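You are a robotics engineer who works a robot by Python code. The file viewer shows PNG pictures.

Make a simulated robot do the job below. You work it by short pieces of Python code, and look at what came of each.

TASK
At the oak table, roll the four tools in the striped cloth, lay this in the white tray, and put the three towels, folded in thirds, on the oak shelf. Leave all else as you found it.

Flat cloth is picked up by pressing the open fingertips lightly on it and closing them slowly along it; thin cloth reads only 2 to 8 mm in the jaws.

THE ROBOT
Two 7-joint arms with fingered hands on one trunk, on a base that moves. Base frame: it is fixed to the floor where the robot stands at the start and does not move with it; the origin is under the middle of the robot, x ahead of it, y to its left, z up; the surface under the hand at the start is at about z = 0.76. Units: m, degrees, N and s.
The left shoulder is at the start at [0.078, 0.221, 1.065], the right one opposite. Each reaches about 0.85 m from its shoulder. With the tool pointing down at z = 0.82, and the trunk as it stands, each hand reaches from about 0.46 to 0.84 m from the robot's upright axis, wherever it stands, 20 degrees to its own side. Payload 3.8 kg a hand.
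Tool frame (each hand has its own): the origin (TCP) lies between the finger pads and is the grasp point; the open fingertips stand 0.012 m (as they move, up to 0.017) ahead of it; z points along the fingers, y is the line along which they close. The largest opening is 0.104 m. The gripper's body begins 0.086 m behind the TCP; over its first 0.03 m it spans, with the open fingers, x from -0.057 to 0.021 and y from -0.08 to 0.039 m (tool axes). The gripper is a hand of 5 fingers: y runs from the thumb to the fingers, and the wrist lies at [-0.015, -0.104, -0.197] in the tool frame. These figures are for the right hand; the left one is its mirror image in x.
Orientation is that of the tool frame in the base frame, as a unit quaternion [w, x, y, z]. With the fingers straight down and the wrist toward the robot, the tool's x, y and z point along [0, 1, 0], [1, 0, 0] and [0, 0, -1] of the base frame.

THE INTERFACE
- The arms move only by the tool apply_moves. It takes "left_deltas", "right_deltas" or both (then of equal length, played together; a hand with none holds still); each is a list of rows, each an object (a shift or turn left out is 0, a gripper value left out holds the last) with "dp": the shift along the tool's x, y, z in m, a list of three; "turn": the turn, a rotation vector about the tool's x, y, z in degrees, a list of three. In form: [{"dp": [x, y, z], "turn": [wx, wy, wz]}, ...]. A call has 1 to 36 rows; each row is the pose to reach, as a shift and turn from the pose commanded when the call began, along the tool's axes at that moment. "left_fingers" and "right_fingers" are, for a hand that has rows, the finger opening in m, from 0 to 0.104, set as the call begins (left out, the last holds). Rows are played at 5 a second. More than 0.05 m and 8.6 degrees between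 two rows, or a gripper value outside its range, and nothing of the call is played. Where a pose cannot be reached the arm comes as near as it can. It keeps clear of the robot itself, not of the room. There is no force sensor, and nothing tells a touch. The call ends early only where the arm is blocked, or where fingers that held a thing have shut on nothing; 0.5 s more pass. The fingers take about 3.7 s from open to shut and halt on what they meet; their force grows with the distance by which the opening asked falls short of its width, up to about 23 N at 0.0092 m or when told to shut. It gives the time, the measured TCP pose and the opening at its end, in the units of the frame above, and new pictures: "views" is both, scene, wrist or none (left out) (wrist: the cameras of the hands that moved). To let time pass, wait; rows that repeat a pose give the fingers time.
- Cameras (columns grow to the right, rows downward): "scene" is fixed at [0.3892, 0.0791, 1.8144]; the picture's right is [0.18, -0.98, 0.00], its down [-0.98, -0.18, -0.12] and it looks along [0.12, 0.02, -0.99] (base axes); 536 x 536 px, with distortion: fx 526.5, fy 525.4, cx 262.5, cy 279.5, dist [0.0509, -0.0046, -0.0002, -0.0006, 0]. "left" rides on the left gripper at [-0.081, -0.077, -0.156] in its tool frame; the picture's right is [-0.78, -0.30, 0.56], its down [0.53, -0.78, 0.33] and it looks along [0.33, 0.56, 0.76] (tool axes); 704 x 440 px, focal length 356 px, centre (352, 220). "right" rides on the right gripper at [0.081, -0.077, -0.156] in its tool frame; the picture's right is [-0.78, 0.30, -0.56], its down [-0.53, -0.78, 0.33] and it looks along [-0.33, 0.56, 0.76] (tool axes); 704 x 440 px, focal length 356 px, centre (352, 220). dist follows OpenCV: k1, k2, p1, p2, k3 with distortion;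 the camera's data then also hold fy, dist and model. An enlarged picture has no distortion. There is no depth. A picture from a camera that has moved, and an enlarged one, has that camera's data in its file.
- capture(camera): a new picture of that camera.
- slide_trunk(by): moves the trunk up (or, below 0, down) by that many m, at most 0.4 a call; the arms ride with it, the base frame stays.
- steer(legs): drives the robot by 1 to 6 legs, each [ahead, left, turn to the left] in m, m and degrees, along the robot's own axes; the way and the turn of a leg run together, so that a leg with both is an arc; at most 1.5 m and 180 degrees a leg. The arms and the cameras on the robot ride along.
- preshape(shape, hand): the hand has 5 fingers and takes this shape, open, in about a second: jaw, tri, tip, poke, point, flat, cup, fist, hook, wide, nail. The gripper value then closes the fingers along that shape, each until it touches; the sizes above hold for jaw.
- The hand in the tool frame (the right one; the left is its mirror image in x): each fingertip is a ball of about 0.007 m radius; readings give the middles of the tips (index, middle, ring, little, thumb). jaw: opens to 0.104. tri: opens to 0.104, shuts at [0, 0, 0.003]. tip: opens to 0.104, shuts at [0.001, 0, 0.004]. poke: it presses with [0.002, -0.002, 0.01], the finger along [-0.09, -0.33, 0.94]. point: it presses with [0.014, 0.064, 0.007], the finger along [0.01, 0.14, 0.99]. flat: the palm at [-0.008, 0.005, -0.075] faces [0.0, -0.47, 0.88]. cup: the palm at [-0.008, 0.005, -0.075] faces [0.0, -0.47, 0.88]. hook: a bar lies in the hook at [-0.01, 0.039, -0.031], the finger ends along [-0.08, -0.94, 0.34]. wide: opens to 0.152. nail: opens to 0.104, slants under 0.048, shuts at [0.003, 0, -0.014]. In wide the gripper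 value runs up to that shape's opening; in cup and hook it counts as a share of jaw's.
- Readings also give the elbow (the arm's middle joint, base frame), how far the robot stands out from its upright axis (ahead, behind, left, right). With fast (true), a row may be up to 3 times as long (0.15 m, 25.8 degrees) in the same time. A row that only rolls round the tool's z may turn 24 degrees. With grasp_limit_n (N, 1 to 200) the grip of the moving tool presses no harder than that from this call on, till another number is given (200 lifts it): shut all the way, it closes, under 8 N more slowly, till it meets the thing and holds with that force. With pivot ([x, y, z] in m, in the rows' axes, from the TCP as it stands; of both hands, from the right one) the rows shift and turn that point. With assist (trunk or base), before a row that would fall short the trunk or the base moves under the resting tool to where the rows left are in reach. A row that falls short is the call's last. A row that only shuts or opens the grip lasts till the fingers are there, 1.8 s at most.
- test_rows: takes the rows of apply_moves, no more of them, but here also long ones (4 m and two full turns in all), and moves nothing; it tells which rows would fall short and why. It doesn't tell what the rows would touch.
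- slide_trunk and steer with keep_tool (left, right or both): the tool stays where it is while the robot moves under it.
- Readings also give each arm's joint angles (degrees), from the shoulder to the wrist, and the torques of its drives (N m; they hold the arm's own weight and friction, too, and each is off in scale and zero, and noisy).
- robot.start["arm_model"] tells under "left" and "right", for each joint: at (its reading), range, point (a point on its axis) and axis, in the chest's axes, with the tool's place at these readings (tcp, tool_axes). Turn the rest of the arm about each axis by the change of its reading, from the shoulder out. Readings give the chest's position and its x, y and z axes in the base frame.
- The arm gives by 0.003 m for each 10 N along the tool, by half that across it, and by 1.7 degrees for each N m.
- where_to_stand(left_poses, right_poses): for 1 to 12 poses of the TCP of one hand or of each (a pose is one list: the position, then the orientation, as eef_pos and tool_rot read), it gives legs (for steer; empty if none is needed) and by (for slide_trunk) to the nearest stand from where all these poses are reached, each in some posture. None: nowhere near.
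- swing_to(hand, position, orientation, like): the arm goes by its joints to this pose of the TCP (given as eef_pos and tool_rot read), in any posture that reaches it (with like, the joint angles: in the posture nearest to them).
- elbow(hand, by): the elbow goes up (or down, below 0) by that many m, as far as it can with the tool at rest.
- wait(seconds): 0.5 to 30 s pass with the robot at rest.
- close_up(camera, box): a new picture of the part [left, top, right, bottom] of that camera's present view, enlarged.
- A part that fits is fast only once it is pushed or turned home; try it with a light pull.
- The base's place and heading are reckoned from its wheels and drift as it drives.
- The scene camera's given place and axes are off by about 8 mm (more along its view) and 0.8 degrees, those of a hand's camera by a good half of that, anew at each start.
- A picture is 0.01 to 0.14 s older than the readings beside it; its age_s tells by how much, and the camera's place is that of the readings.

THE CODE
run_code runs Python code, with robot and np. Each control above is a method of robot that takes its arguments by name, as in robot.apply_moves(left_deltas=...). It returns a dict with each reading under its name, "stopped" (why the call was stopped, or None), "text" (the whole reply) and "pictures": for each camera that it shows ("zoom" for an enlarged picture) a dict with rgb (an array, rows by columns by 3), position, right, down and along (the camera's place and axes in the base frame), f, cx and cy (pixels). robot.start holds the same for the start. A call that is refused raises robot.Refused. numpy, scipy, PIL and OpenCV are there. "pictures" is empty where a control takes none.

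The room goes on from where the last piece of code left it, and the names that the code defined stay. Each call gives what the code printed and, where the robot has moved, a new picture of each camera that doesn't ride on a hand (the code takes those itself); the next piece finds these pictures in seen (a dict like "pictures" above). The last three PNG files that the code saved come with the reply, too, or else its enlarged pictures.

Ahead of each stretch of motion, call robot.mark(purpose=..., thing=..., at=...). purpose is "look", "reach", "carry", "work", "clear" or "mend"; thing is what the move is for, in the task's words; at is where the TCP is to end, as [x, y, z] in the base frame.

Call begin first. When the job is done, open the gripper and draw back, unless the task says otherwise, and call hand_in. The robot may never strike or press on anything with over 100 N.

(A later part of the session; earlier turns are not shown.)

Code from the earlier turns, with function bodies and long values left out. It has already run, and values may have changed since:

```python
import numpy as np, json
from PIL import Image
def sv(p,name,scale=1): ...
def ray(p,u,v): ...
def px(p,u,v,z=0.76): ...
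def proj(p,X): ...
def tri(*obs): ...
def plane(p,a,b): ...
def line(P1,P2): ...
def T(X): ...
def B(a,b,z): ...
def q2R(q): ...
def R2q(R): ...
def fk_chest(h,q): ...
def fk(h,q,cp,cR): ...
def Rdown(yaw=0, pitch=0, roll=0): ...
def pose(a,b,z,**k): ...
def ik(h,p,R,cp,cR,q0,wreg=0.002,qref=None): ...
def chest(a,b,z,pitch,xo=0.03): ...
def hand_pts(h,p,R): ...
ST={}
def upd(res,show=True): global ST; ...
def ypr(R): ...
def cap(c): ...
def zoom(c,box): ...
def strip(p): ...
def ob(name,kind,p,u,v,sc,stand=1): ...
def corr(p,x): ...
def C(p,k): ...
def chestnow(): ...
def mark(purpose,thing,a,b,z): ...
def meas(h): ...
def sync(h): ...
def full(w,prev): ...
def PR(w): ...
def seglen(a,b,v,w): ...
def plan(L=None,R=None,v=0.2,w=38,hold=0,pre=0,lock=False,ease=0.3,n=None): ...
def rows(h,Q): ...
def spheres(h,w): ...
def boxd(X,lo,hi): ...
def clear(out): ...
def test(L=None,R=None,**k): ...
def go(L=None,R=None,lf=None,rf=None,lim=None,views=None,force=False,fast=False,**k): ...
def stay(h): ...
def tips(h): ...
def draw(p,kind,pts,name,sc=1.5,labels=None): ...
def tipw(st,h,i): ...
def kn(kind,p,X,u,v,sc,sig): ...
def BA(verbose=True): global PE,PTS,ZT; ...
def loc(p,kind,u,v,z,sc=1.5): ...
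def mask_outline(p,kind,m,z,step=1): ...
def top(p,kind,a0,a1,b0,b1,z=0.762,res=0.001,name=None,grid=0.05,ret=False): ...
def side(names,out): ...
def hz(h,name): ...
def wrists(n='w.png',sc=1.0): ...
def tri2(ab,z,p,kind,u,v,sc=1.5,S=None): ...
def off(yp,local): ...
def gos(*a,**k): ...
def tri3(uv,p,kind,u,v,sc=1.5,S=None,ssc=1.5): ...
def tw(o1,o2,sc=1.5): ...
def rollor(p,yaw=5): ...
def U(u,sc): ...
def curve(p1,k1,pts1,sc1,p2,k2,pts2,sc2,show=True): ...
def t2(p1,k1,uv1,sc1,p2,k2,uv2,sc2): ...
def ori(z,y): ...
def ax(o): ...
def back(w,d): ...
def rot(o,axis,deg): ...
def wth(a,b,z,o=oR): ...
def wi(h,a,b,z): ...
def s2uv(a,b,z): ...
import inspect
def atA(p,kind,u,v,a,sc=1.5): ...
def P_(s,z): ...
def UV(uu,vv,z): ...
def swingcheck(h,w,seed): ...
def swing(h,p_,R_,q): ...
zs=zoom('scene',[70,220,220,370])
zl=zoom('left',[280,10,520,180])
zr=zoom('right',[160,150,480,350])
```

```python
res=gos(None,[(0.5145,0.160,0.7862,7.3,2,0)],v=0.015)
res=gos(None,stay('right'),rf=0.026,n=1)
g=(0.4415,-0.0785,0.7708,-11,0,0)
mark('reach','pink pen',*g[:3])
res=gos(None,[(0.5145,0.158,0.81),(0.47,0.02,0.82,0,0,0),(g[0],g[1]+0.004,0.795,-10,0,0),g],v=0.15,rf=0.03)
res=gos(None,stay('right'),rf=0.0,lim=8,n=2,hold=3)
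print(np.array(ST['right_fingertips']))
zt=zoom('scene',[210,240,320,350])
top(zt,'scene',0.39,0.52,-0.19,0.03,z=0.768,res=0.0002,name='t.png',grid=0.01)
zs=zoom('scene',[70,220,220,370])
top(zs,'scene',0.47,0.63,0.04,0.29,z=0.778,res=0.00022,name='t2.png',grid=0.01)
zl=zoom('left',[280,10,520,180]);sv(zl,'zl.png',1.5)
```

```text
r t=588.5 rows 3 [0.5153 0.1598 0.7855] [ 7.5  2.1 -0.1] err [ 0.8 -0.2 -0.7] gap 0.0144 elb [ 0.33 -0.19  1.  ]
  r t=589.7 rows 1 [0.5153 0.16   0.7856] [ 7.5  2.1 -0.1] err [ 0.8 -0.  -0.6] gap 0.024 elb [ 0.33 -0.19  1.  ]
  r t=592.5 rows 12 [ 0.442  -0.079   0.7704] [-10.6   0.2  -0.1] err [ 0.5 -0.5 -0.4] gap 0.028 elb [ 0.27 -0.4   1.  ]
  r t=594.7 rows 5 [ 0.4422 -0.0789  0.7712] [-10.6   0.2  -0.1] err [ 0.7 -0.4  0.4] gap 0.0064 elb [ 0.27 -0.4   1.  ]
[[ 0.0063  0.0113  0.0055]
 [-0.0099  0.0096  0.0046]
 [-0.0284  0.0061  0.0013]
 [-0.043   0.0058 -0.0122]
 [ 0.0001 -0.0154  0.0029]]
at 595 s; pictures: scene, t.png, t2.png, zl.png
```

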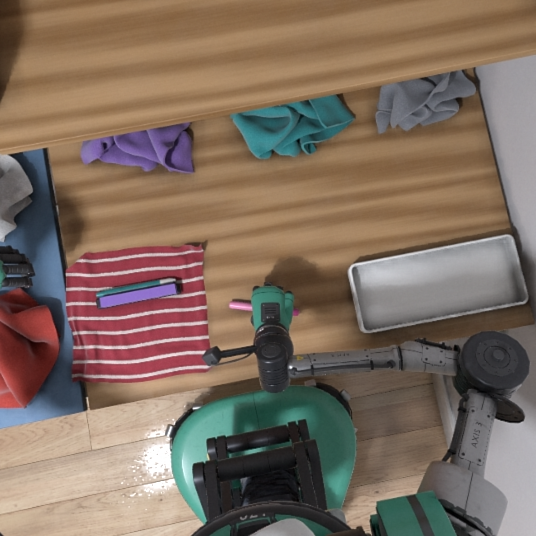

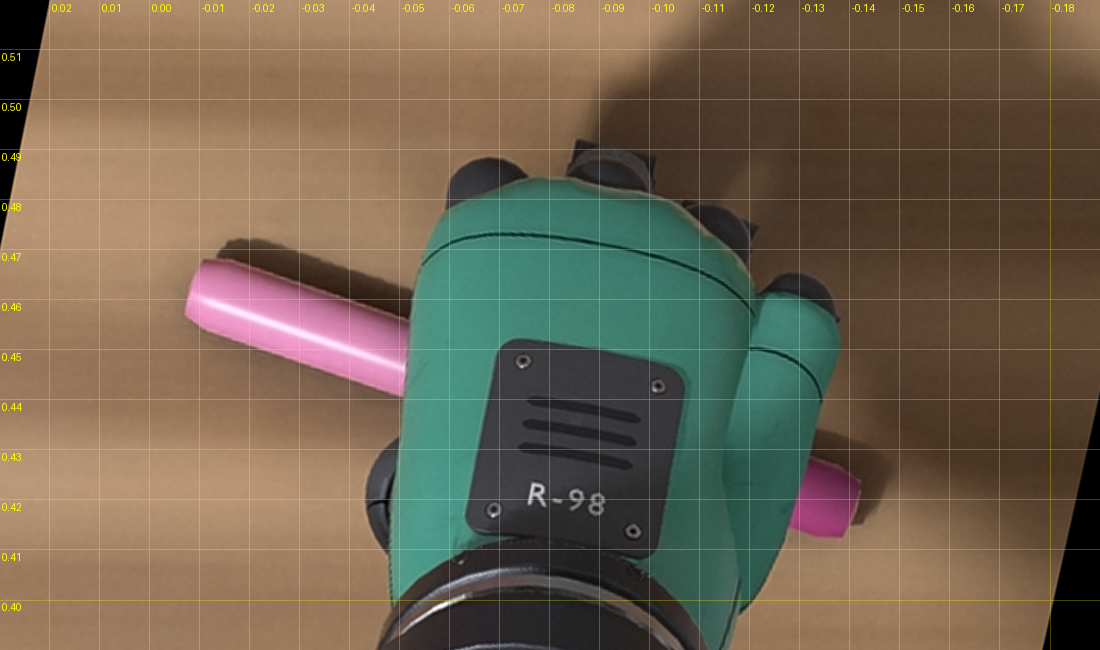

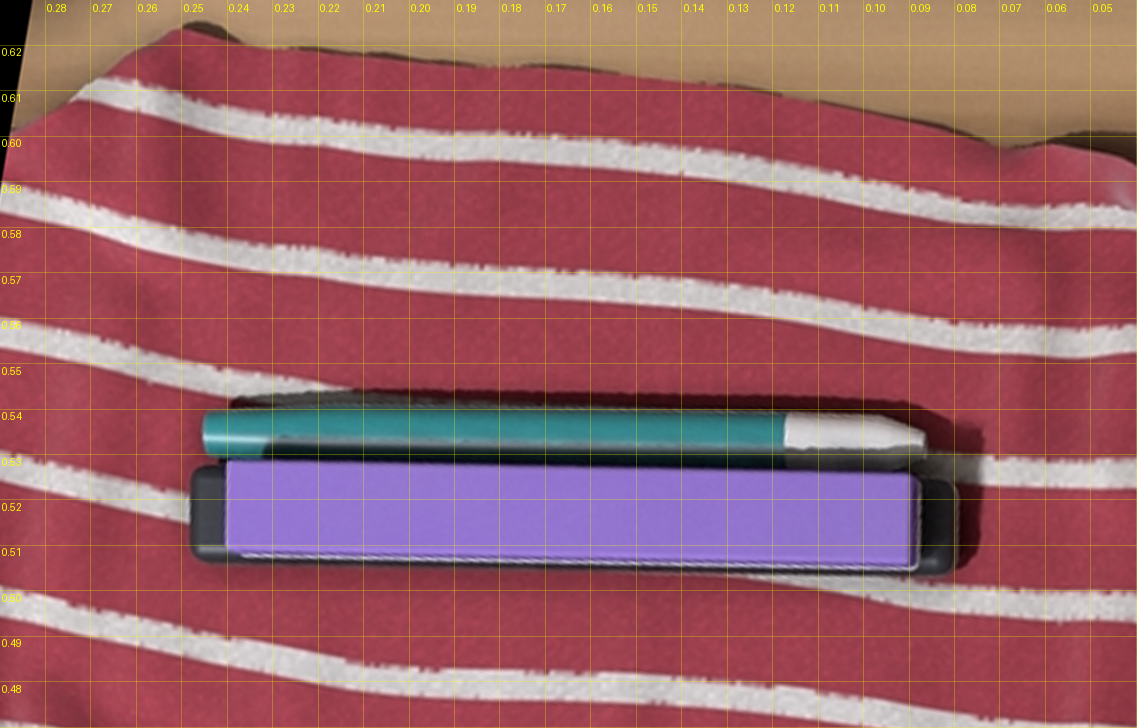

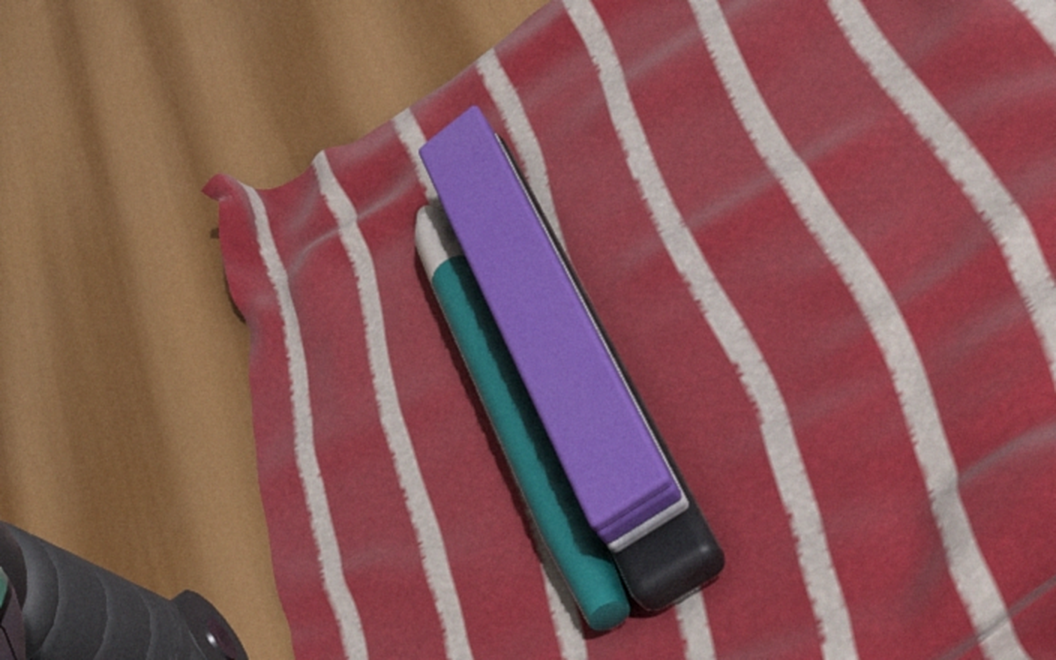

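```python
mark('carry','pink pen',0.457,0.161,0.773)
res=gos(None,[(0.443,-0.074,0.793),(0.45,0.04,0.81,0,5,0),(0.456,0.155,0.795,6,10,0),(0.457,0.161,0.7725,6.3,10,0)],v=0.14)
res=gos(None,stay('right'),rf=0.024,n=1)
zs=zoom('scene',[70,220,220,370])
top(zs,'scene',0.42,0.57,0.04,0.29,z=0.77,res=0.00022,name='t.png',grid=0.01)
mark('work','pink pen',0.505,0.162,0.7855)
res=gos(None,[(0.455,0.161,0.795,4,16,0),(0.458,0.161,0.803,0,28,0)],v=0.05,w=25)
res=gos(None,[(0.461,0.161,0.7858,-1,30,0)],rf=0.05,v=0.02)
print(tips('right'))
zs=zoom('scene',[70,220,220,370])
top(zs,'scene',0.42,0.57,0.04,0.29,z=0.77,res=0.00022,name='t2.png',grid=0.01)
zl=zoom('left',[300,10,540,180]);sv(zl,'zl.png',1.5)
```

```text
r t=597.5 rows 12 [0.4574 0.1607 0.7724] [ 6.1 10.2 -0.2] err [ 0.4 -0.3 -0.1] gap 0.0064 elb [ 0.32 -0.2   0.98]
  r t=598.7 rows 1 [0.4575 0.1606 0.7724] [ 6.1 10.2 -0.2] err [ 0.5 -0.4 -0.1] gap 0.0256 elb [ 0.32 -0.2   0.98]
  r t=600.5 rows 7 [0.4576 0.1609 0.8021] [ 0.  28.  -0.1] err [-0.4 -0.1 -0.9] gap 0.0236 elb [ 0.31 -0.18  0.96]
  r t=601.9 rows 6 [0.4613 0.1609 0.7856] [-0.9 29.9 -0.4] err [ 0.3 -0.1 -0.2] gap 0.048 elb [ 0.28 -0.18  0.92]
[[0.491  0.1664 0.7978]
 [0.4914 0.1494 0.7986]
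 [0.4901 0.1328 0.8017]
 [0.4857 0.1185 0.814 ]
 [0.4343 0.1609 0.7668]]
at 602 s; pictures: scene, t.png, t2.png, zl.png
```

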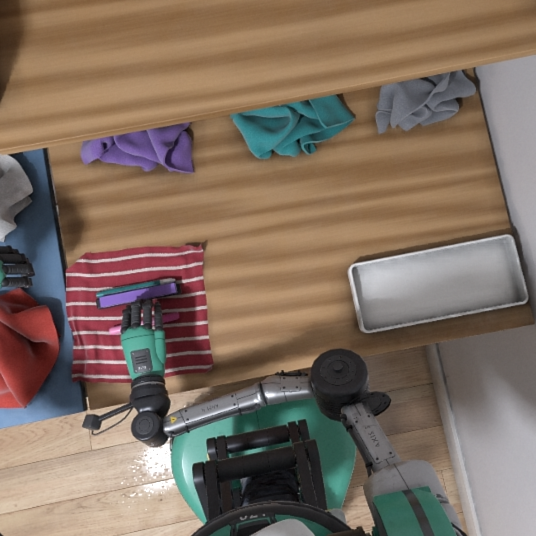

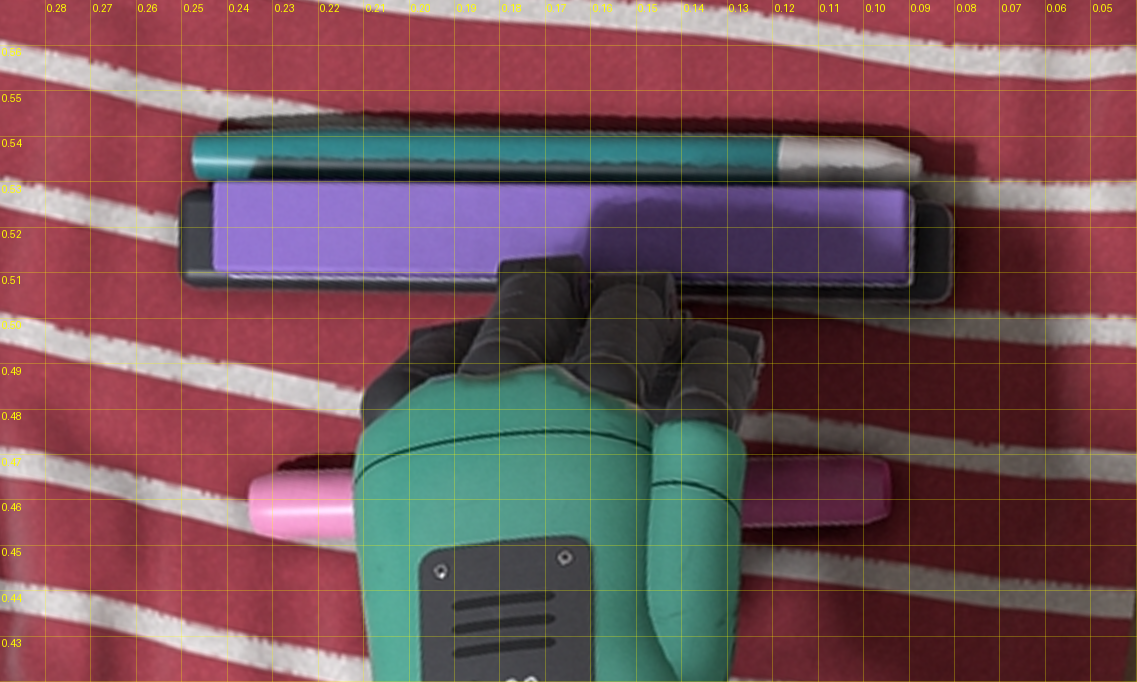

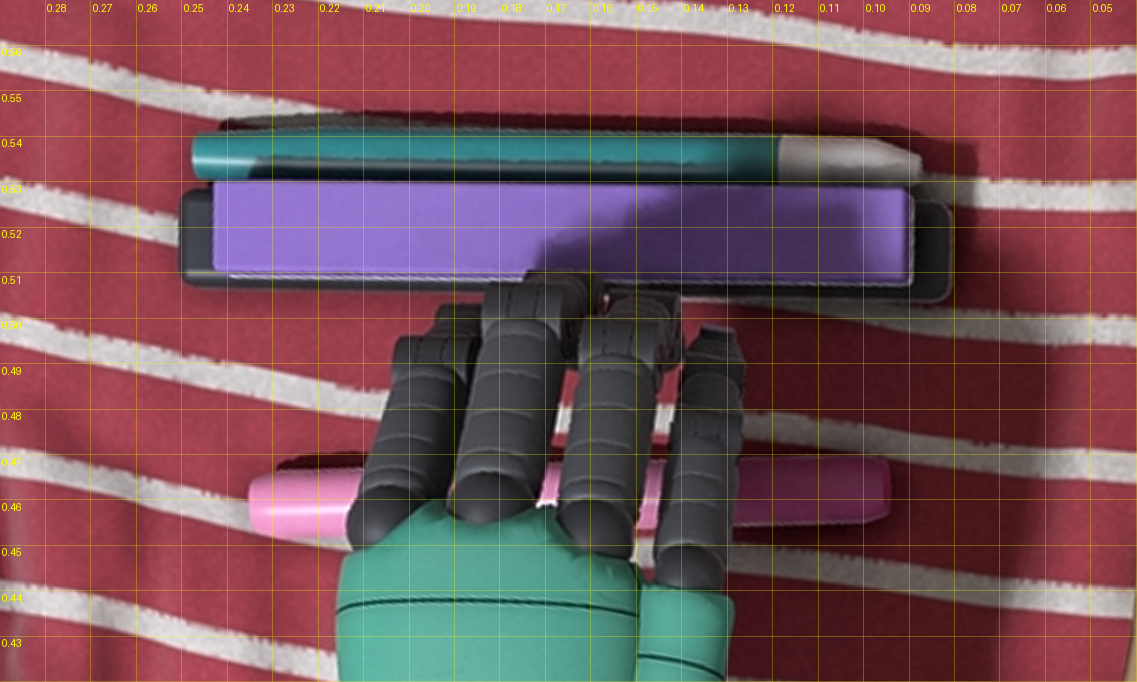

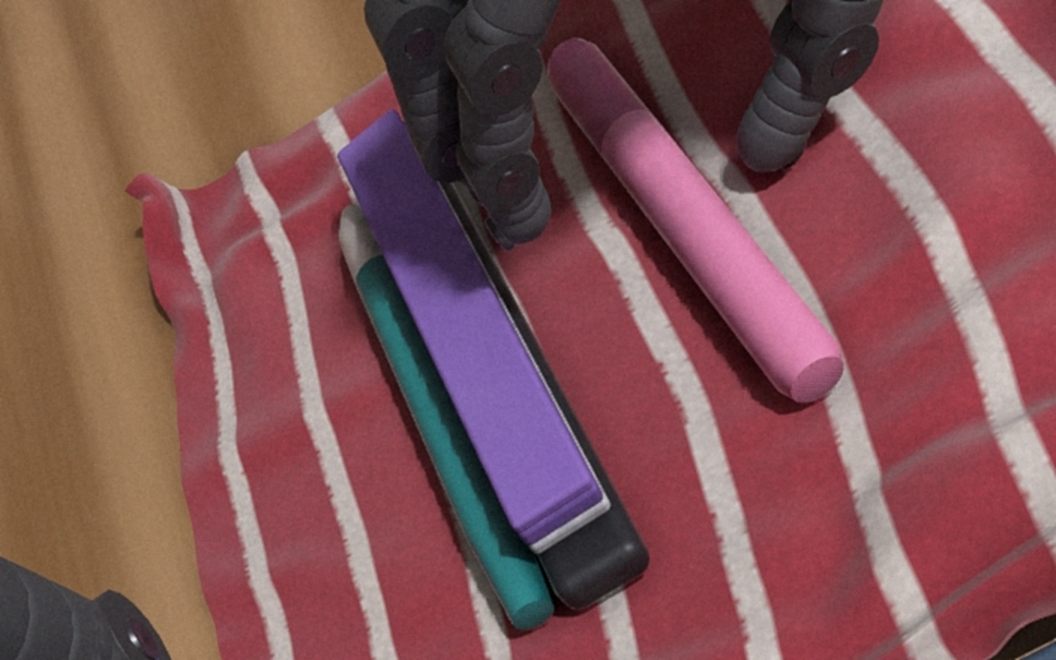

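```python
res=gos(None,[(0.5062,0.161,0.7865)],v=0.03)
zs=zoom('scene',[70,220,220,370])
top(zs,'scene',0.45,0.63,0.03,0.29,z=0.765,res=0.00022,name='t2.png',grid=0.01)
zl=zoom('left',[300,10,540,180]);sv(zl,'zl.png',1.5)
```

```text
r t=604.2 rows 10 [0.5069 0.1608 0.7862] [-0.9 30.  -0.3] err [ 0.7 -0.2 -0.3] gap 0.048 elb [ 0.28 -0.18  0.92]
at 604 s; pictures: scene, t2.png, zl.png
```

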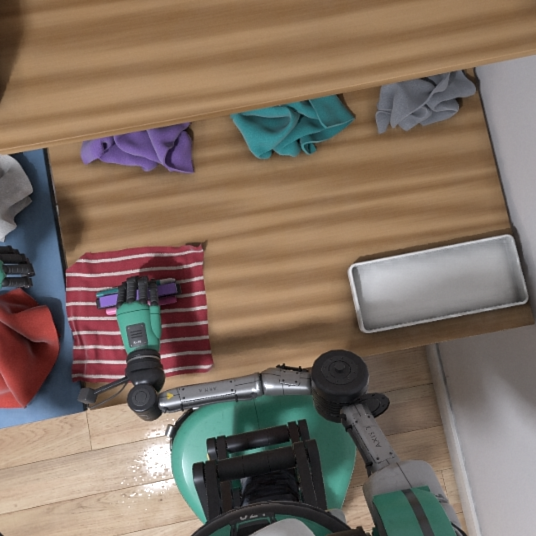

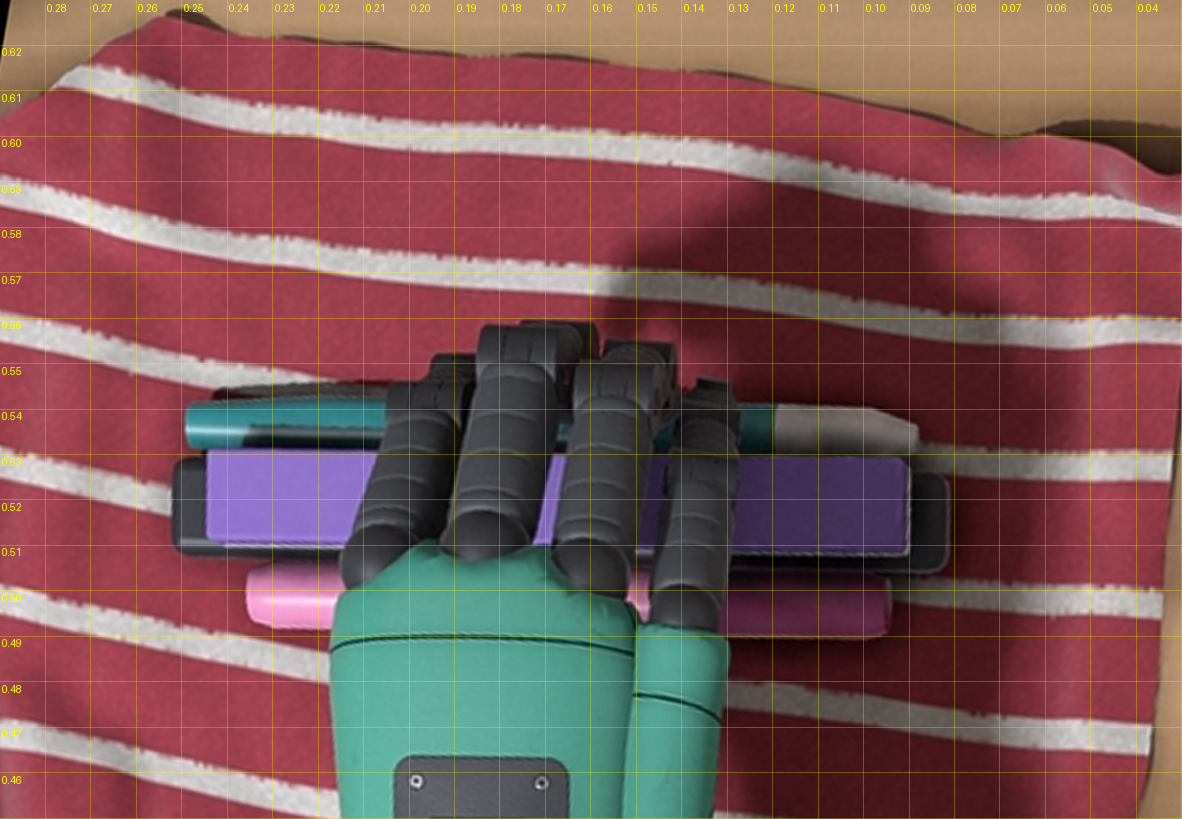

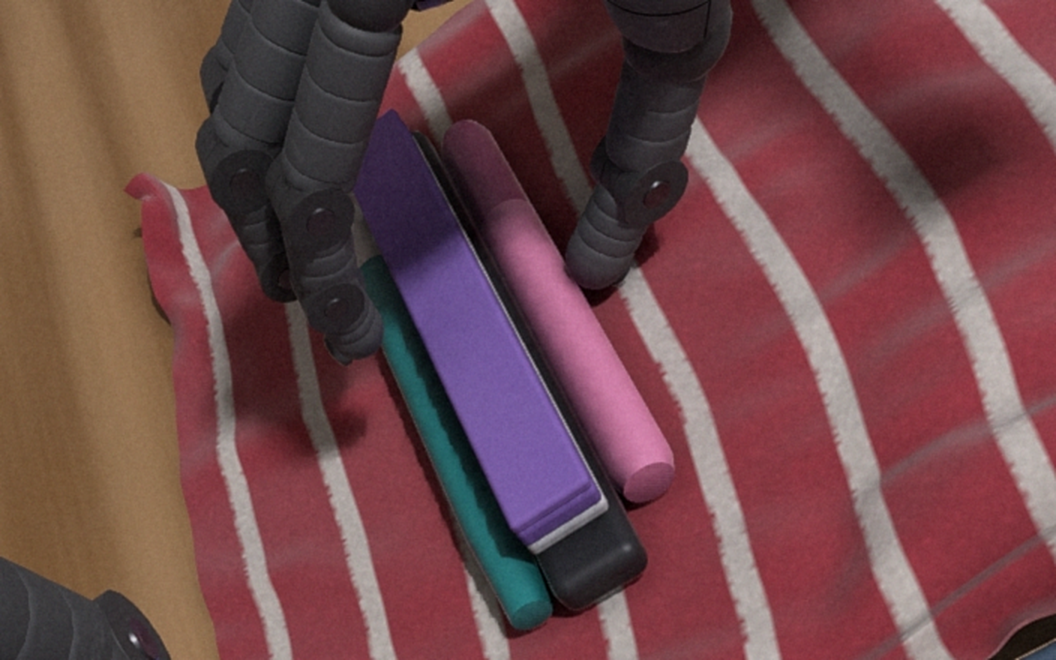

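```python
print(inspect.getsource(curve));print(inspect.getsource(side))
for k,x in list(globals().items()):
    if isinstance(x,list) and len(x)>0 and isinstance(x[0],tuple) and len(x[0]) in (3,6) and not k.startswith('_'):
        try: print(k,[tuple(np.round(np.array(w,float),4).tolist()) for w in x])
        except Exception as e: pass
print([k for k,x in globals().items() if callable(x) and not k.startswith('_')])
```

```text
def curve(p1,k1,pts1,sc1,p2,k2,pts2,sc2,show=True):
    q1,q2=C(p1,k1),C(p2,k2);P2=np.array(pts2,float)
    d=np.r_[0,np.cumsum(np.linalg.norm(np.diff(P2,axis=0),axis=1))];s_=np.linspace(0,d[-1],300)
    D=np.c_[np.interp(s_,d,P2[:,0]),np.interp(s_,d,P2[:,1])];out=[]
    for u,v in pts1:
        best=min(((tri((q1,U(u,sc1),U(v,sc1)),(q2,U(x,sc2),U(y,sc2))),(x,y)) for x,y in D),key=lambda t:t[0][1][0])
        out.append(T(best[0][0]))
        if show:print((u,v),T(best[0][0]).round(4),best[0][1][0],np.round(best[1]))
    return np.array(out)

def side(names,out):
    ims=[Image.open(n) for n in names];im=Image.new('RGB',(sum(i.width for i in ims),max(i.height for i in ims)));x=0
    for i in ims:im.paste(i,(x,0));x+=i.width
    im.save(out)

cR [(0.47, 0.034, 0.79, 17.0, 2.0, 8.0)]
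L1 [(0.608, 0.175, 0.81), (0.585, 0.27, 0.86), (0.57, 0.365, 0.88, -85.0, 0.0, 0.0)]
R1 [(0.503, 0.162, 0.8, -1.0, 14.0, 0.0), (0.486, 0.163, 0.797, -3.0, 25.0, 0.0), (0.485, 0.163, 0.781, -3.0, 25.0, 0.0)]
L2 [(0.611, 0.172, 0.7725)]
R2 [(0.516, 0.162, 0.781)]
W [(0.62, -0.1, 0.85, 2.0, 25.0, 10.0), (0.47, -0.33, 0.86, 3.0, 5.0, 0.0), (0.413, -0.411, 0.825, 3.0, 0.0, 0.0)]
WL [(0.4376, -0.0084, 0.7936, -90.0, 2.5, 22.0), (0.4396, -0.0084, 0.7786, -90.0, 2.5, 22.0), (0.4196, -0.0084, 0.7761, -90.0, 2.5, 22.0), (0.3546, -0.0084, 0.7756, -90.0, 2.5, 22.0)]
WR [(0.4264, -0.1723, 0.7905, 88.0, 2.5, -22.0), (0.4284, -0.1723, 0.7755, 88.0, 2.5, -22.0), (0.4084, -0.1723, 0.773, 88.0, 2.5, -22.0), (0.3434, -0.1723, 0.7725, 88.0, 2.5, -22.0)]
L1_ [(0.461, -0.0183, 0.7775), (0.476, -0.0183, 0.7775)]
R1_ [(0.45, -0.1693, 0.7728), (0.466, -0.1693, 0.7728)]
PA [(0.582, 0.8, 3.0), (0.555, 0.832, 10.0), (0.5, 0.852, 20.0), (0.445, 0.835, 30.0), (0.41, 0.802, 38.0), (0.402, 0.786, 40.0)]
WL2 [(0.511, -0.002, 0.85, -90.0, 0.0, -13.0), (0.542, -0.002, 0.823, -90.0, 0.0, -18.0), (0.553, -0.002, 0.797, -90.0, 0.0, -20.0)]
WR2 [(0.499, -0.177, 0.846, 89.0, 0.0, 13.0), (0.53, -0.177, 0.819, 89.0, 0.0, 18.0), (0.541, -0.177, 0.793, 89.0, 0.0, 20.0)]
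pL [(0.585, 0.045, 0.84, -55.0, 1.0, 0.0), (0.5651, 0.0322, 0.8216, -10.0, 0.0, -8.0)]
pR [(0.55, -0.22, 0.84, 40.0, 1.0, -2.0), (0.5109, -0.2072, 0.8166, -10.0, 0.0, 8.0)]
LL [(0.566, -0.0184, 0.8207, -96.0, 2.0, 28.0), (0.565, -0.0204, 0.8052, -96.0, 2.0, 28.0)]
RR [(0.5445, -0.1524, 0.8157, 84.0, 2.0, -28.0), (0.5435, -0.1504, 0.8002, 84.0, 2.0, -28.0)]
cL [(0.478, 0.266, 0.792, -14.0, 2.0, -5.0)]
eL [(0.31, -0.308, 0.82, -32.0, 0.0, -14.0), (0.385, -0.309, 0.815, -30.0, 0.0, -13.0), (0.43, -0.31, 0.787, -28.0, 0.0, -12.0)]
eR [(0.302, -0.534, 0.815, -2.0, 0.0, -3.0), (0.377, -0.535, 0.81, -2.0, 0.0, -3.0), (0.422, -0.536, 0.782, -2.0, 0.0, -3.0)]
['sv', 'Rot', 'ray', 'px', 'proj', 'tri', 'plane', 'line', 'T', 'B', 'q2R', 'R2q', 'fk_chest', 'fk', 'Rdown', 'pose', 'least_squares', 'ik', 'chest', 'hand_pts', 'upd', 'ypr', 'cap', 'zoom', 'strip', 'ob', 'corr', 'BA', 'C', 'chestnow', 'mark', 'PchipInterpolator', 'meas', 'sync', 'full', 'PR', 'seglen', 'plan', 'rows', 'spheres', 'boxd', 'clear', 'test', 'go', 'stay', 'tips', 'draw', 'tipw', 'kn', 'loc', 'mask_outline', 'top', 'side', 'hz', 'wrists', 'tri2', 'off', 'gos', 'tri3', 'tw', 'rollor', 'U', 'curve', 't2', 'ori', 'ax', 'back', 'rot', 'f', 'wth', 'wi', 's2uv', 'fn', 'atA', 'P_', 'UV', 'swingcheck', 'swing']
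at 604 s; pictures: none, as the robot has not moved
```

```python
mark('work','four tools',0.56,0.112,0.767)
R1=[(0.50,0.158,0.812,-1,26,0),(0.54,0.125,0.815,-2,8,0),(0.568,0.112,0.80,-3,-3,0)]
R2=[(0.568,0.112,0.7675,-3,-3.5,0)]
t=test(None,R1+R2)
if 'every row' in t['text']:
    res=gos(None,R1,rf=0.02,v=0.07,w=25)
    res=gos(None,R2,v=0.04)
    print(tips('right'))
    zl=zoom('left',[260,10,500,180]);sv(zl,'zl0.png',1.5)
```

```text
8 rows {'shelf': 0.184, 'wall': 0.282, 'hands': 0.093}
every row is in reach
right fingertips at the last pose, as now bent (base frame): [[0.518, 0.325, 0.762], [0.523, 0.309, 0.762], [0.53, 0.294, 0.766], [0.536, 0.281, 0.778], [0.458, 0.299, 0.767]]
  r t=607.2 rows 10 [0.5685 0.1121 0.8003] [-2.8 -2.8  0.1] err [0.5 0.1 0.3] gap 0.0212 elb [ 0.32 -0.19  0.98]
  r t=609.2 rows 6 [0.5688 0.1119 0.7687] [-2.8 -3.2  0.1] err [ 0.8 -0.1  1.2] gap 0.0212 elb [ 0.32 -0.19  0.98]
[[0.5853 0.1175 0.7638]
 [0.5851 0.1    0.7636]
 [0.5849 0.083  0.7677]
 [0.5879 0.0682 0.7794]
 [0.5509 0.1125 0.766 ]]
at 609 s; pictures: scene, zl0.png
```

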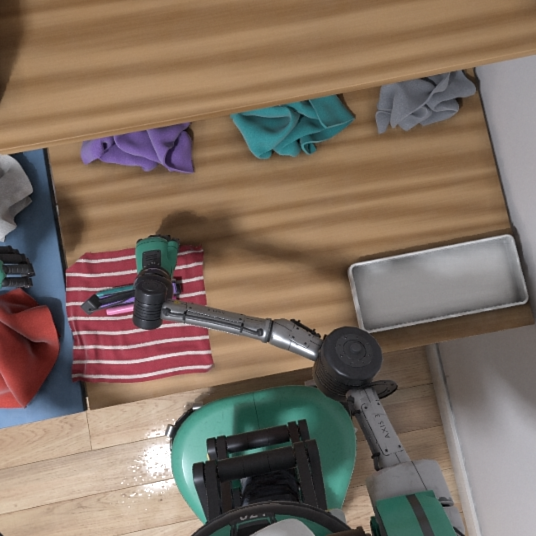

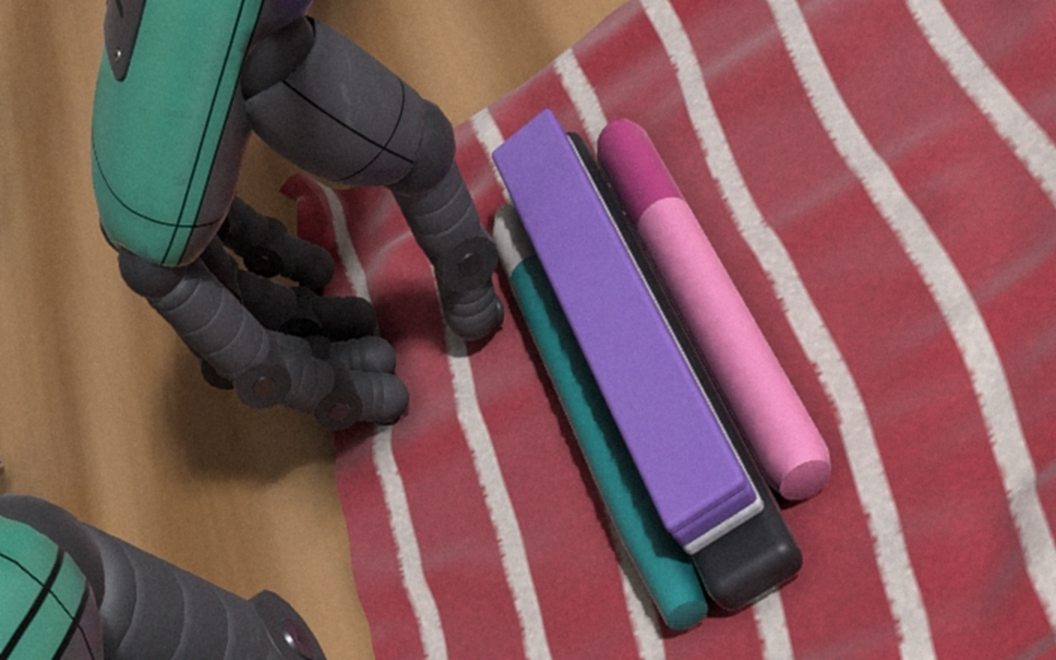

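```python
res=gos(None,[(0.5595,0.112,0.7677)],rf=0.038,n=3,ease=0,hold=1)
print(tips('right'))
zl=zoom('left',[260,10,500,180]);sv(zl,'zl0.png',1.5)
zs=zoom('scene',[70,220,220,370])
top(zs,'scene',0.45,0.63,0.03,0.29,z=0.768,res=0.00022,name='t2.png',grid=0.01)
```

```text
r t=610.5 rows 4 [0.5606 0.1119 0.7693] [-2.8 -2.9  0.1] err [ 1.1 -0.1  1.6] gap 0.0408 elb [ 0.32 -0.19  0.97]
[[0.5901 0.1157 0.7636]
 [0.5865 0.1002 0.7635]
 [0.5851 0.0826 0.7679]
 [0.5886 0.0682 0.7803]
 [0.5333 0.1135 0.7683]]
at 611 s; pictures: scene, zl0.png, t2.png
```

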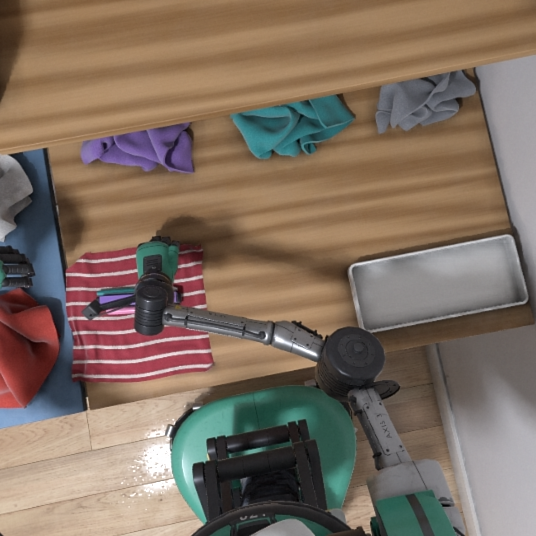

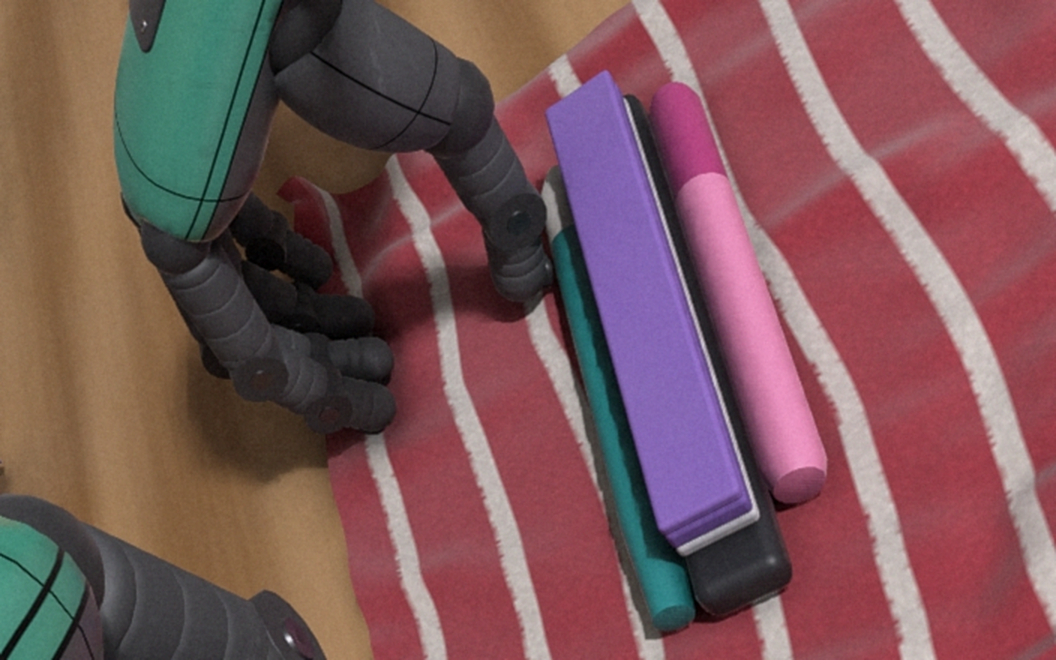

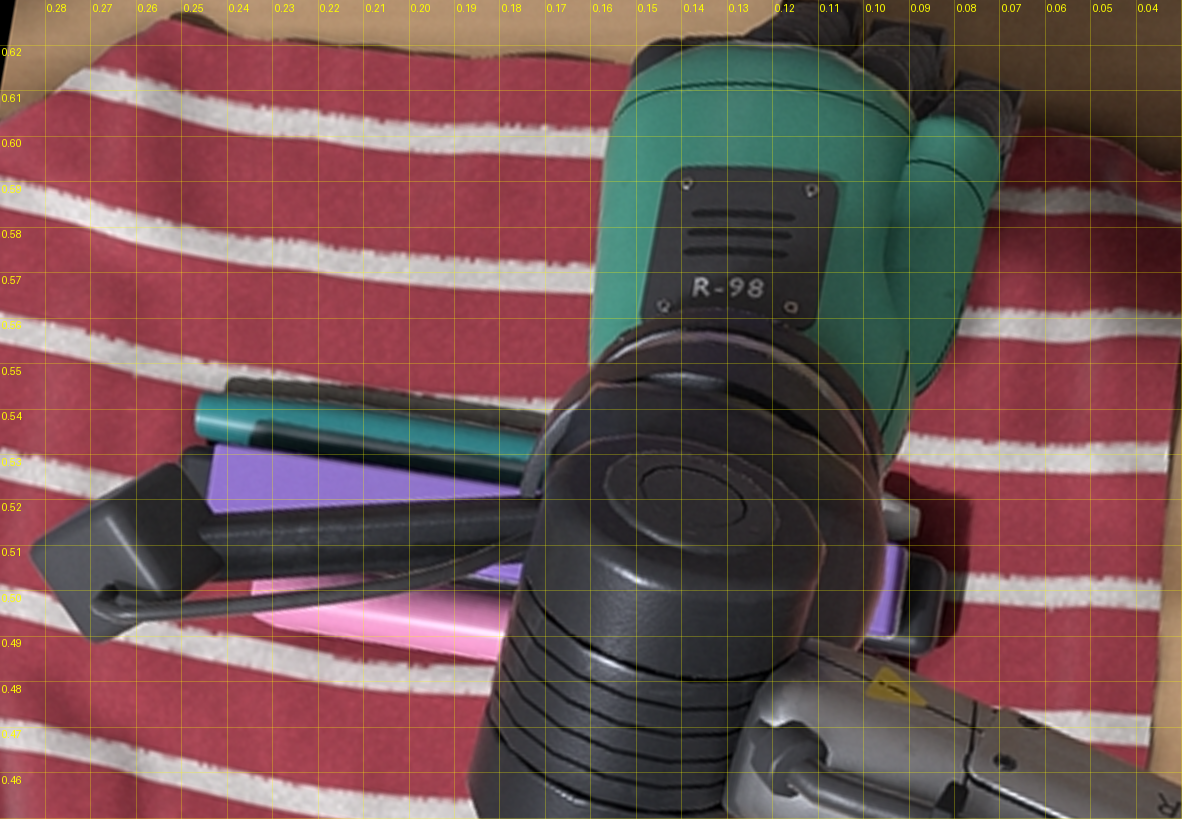

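```python
u=np.array([0.990,-0.139]);v_=np.array([0.139,0.990])
L1=[(0.60,0.30,0.85,-92,0,0),(0.6215,0.235,0.81,-97,-0.3,0),(0.6215,0.230,0.787,-97,-0.3,0)]
R1=[(0.565,0.105,0.815,8,0,0),(0.585,0.065,0.825,55,0,0),(0.5955,0.075,0.805,82,-0.3,0),(0.5955,0.077,0.782,82,-0.3,0)]
t=test(L1,R1)
mark('reach','far edge of the striped cloth',0.6215,0.230,0.7735)
if 'every row' in t['text']:
    res=gos(L1,R1,lf=0.046,rf=0.046,v=0.12,force=True,views='both')
    pl=res['pictures']['left'];pr=res['pictures']['right']
    top(pl,'left',0.52,0.68,0.13,0.31,z=0.7635,res=0.0003,name='tl.png',grid=0.01)
    top(pr,'right',0.52,0.68,0.0,0.18,z=0.758,res=0.0003,name='tr.png',grid=0.01)
    side(['tl.png','tr.png'],'t.png')
    sv(pl,'l.png',1.5);sv(pr,'r.png',1.5);Image.open('t.png').save('t.png')
    print(tips('left'),tips('right'))
```

```text
16 rows {'shelf': -0.004, 'wall': 0.226, 'hands': -0.003}
every row is in reach
left fingertips at the last pose, as now bent (base frame): [[0.499, 0.409, 0.784], [0.515, 0.413, 0.784], [0.532, 0.416, 0.787], [0.546, 0.417, 0.8], [0.49, 0.469, 0.785]]
right fingertips at the last pose, as now bent (base frame): [[0.515, 0.315, 0.778], [0.532, 0.315, 0.778], [0.549, 0.319, 0.783], [0.563, 0.325, 0.795], [0.534, 0.261, 0.78]]
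  l t=615.1 rows 17 [0.6227 0.2298 0.7878] [-96.8   0.2   0.3] err [ 1.2 -0.2  0.8] gap 0.0464 elb [0.32 0.32 1.02]
  r t=615.1 rows 17 [0.5959 0.0764 0.7825] [82.1 -0.3 -0.3] err [ 0.4 -0.6  0.5] gap 0.0448 elb [ 0.33 -0.22  1.  ]
[[0.6136 0.2009 0.7839]
 [0.6302 0.1984 0.7838]
 [0.6471 0.1965 0.7871]
 [0.6602 0.1911 0.8007]
 [0.6263 0.2603 0.7854]] [[0.5948 0.1063 0.7781]
 [0.6102 0.1041 0.7792]
 [0.6277 0.1028 0.7824]
 [0.6433 0.1026 0.7946]
 [0.5914 0.0456 0.7795]]
at 615 s; pictures: scene, l.png, r.png, t.png
```

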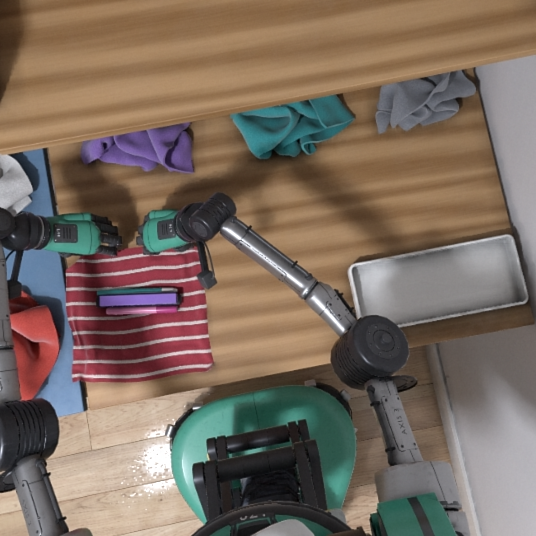

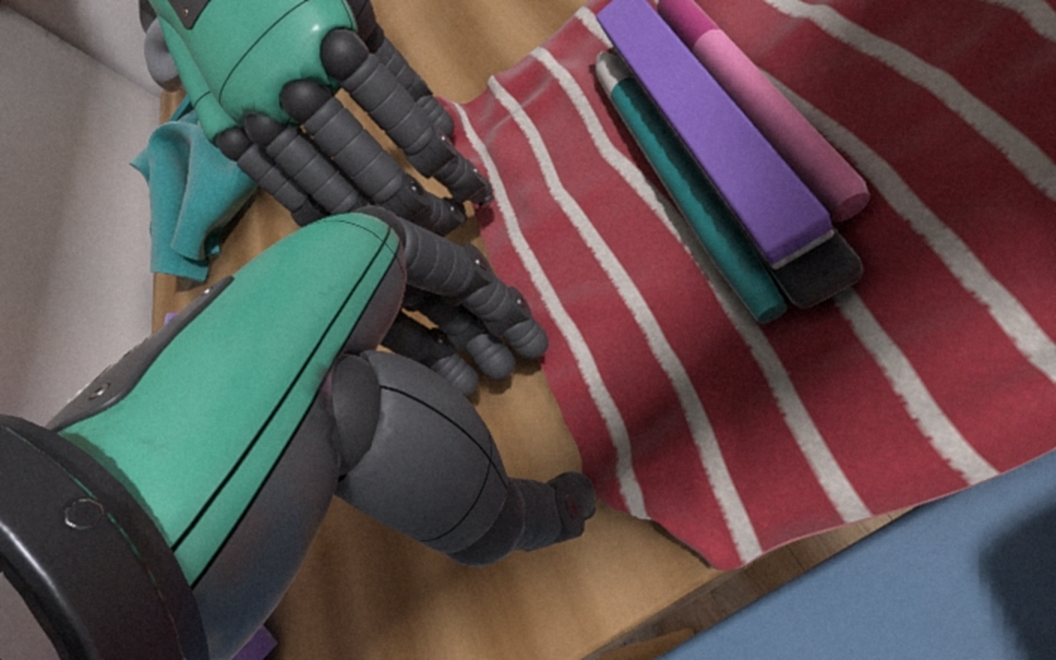

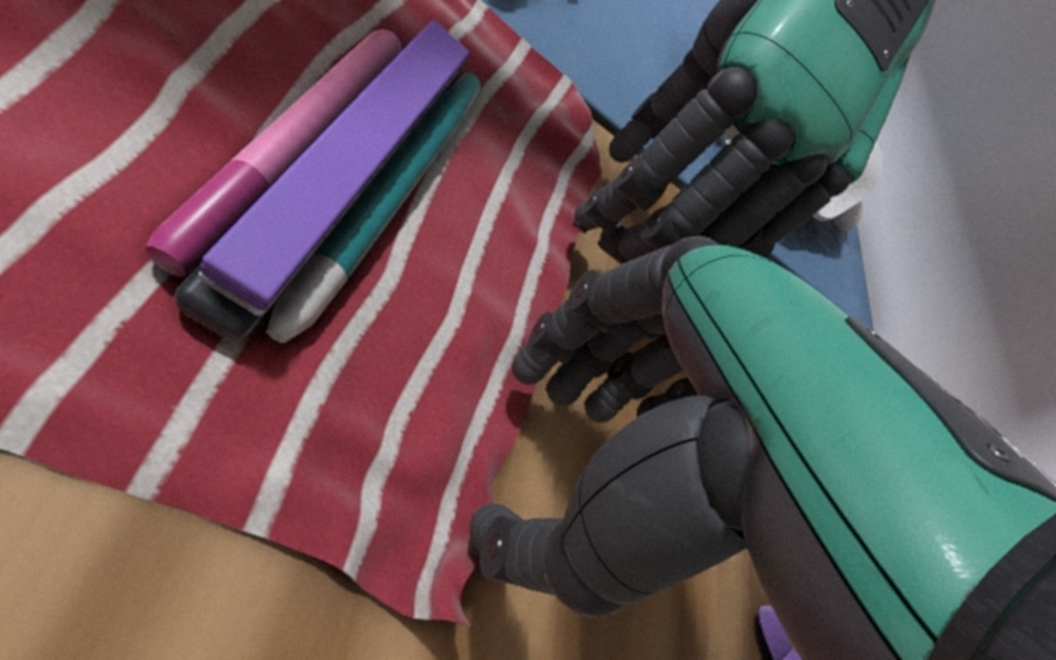

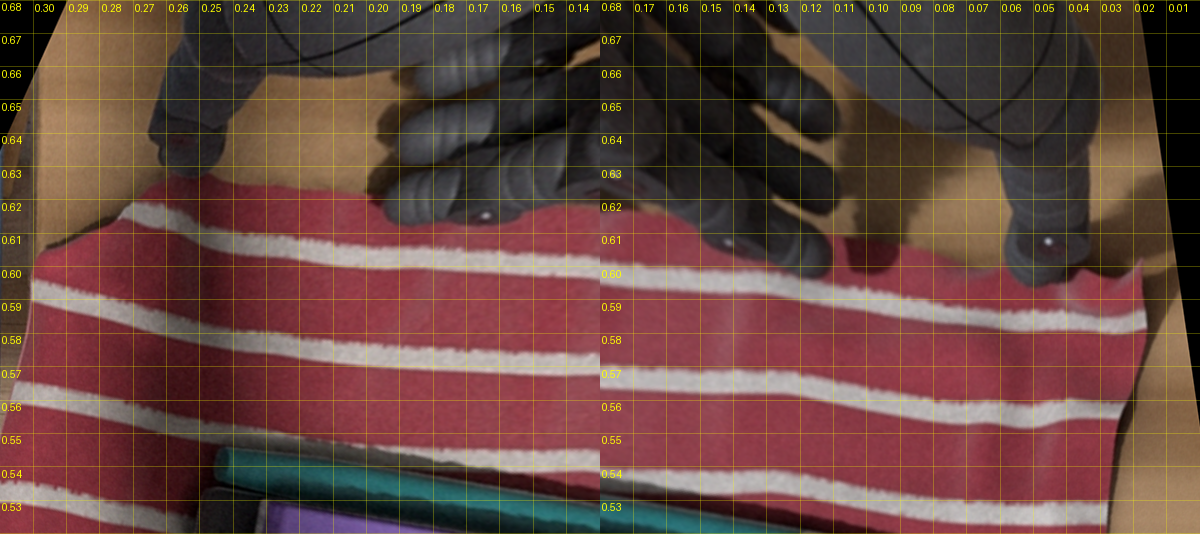

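```python
res=gos([(0.6165,0.229,0.7725)],[(0.5955,0.076,0.7672)],v=0.04,force=True)
res=gos([(0.6155,0.221,0.7725)],[(0.5965,0.084,0.7672)],lf=0.0,rf=0.0,lim=15,n=9,hold=1,force=True)
zl=zoom('left',[280,180,480,380]);sv(zl,'zl.png',1.0)
zr=zoom('right',[224,180,424,380]);sv(zr,'zr.png',1.0)
side(['zl.png','zr.png'],'t.png')
zs=zoom('scene',[50,190,240,380])
top(zs,'scene',0.44,0.66,0.0,0.32,z=0.768,res=0.0003,name='t2.png',grid=0.01)
```

```text
l t=616.4 rows 4 [0.6175 0.2288 0.775 ] [-96.8   0.2   0.3] err [ 1.  -0.2  2.5] gap 0.0464 elb [0.32 0.33 1.01]
  r t=616.4 rows 4 [0.5955 0.0762 0.769 ] [82.1 -0.  -0.3] err [-0.   0.2  1.8] gap 0.0452 elb [ 0.33 -0.22  1.  ]
  l t=621.7 rows 10 [0.6166 0.22   0.7745] [-96.8   0.2   0.3] err [ 1.1 -1.   2. ] gap 0.0008 elb [0.32 0.33 1.01]
  r t=621.7 rows 10 [0.5967 0.0846 0.7681] [82.1 -0.3 -0.3] err [0.2 0.6 0.9] gap 0.0004 elb [ 0.33 -0.21  1.  ]
at 622 s; pictures: scene, zr.png, t.png, t2.png
```

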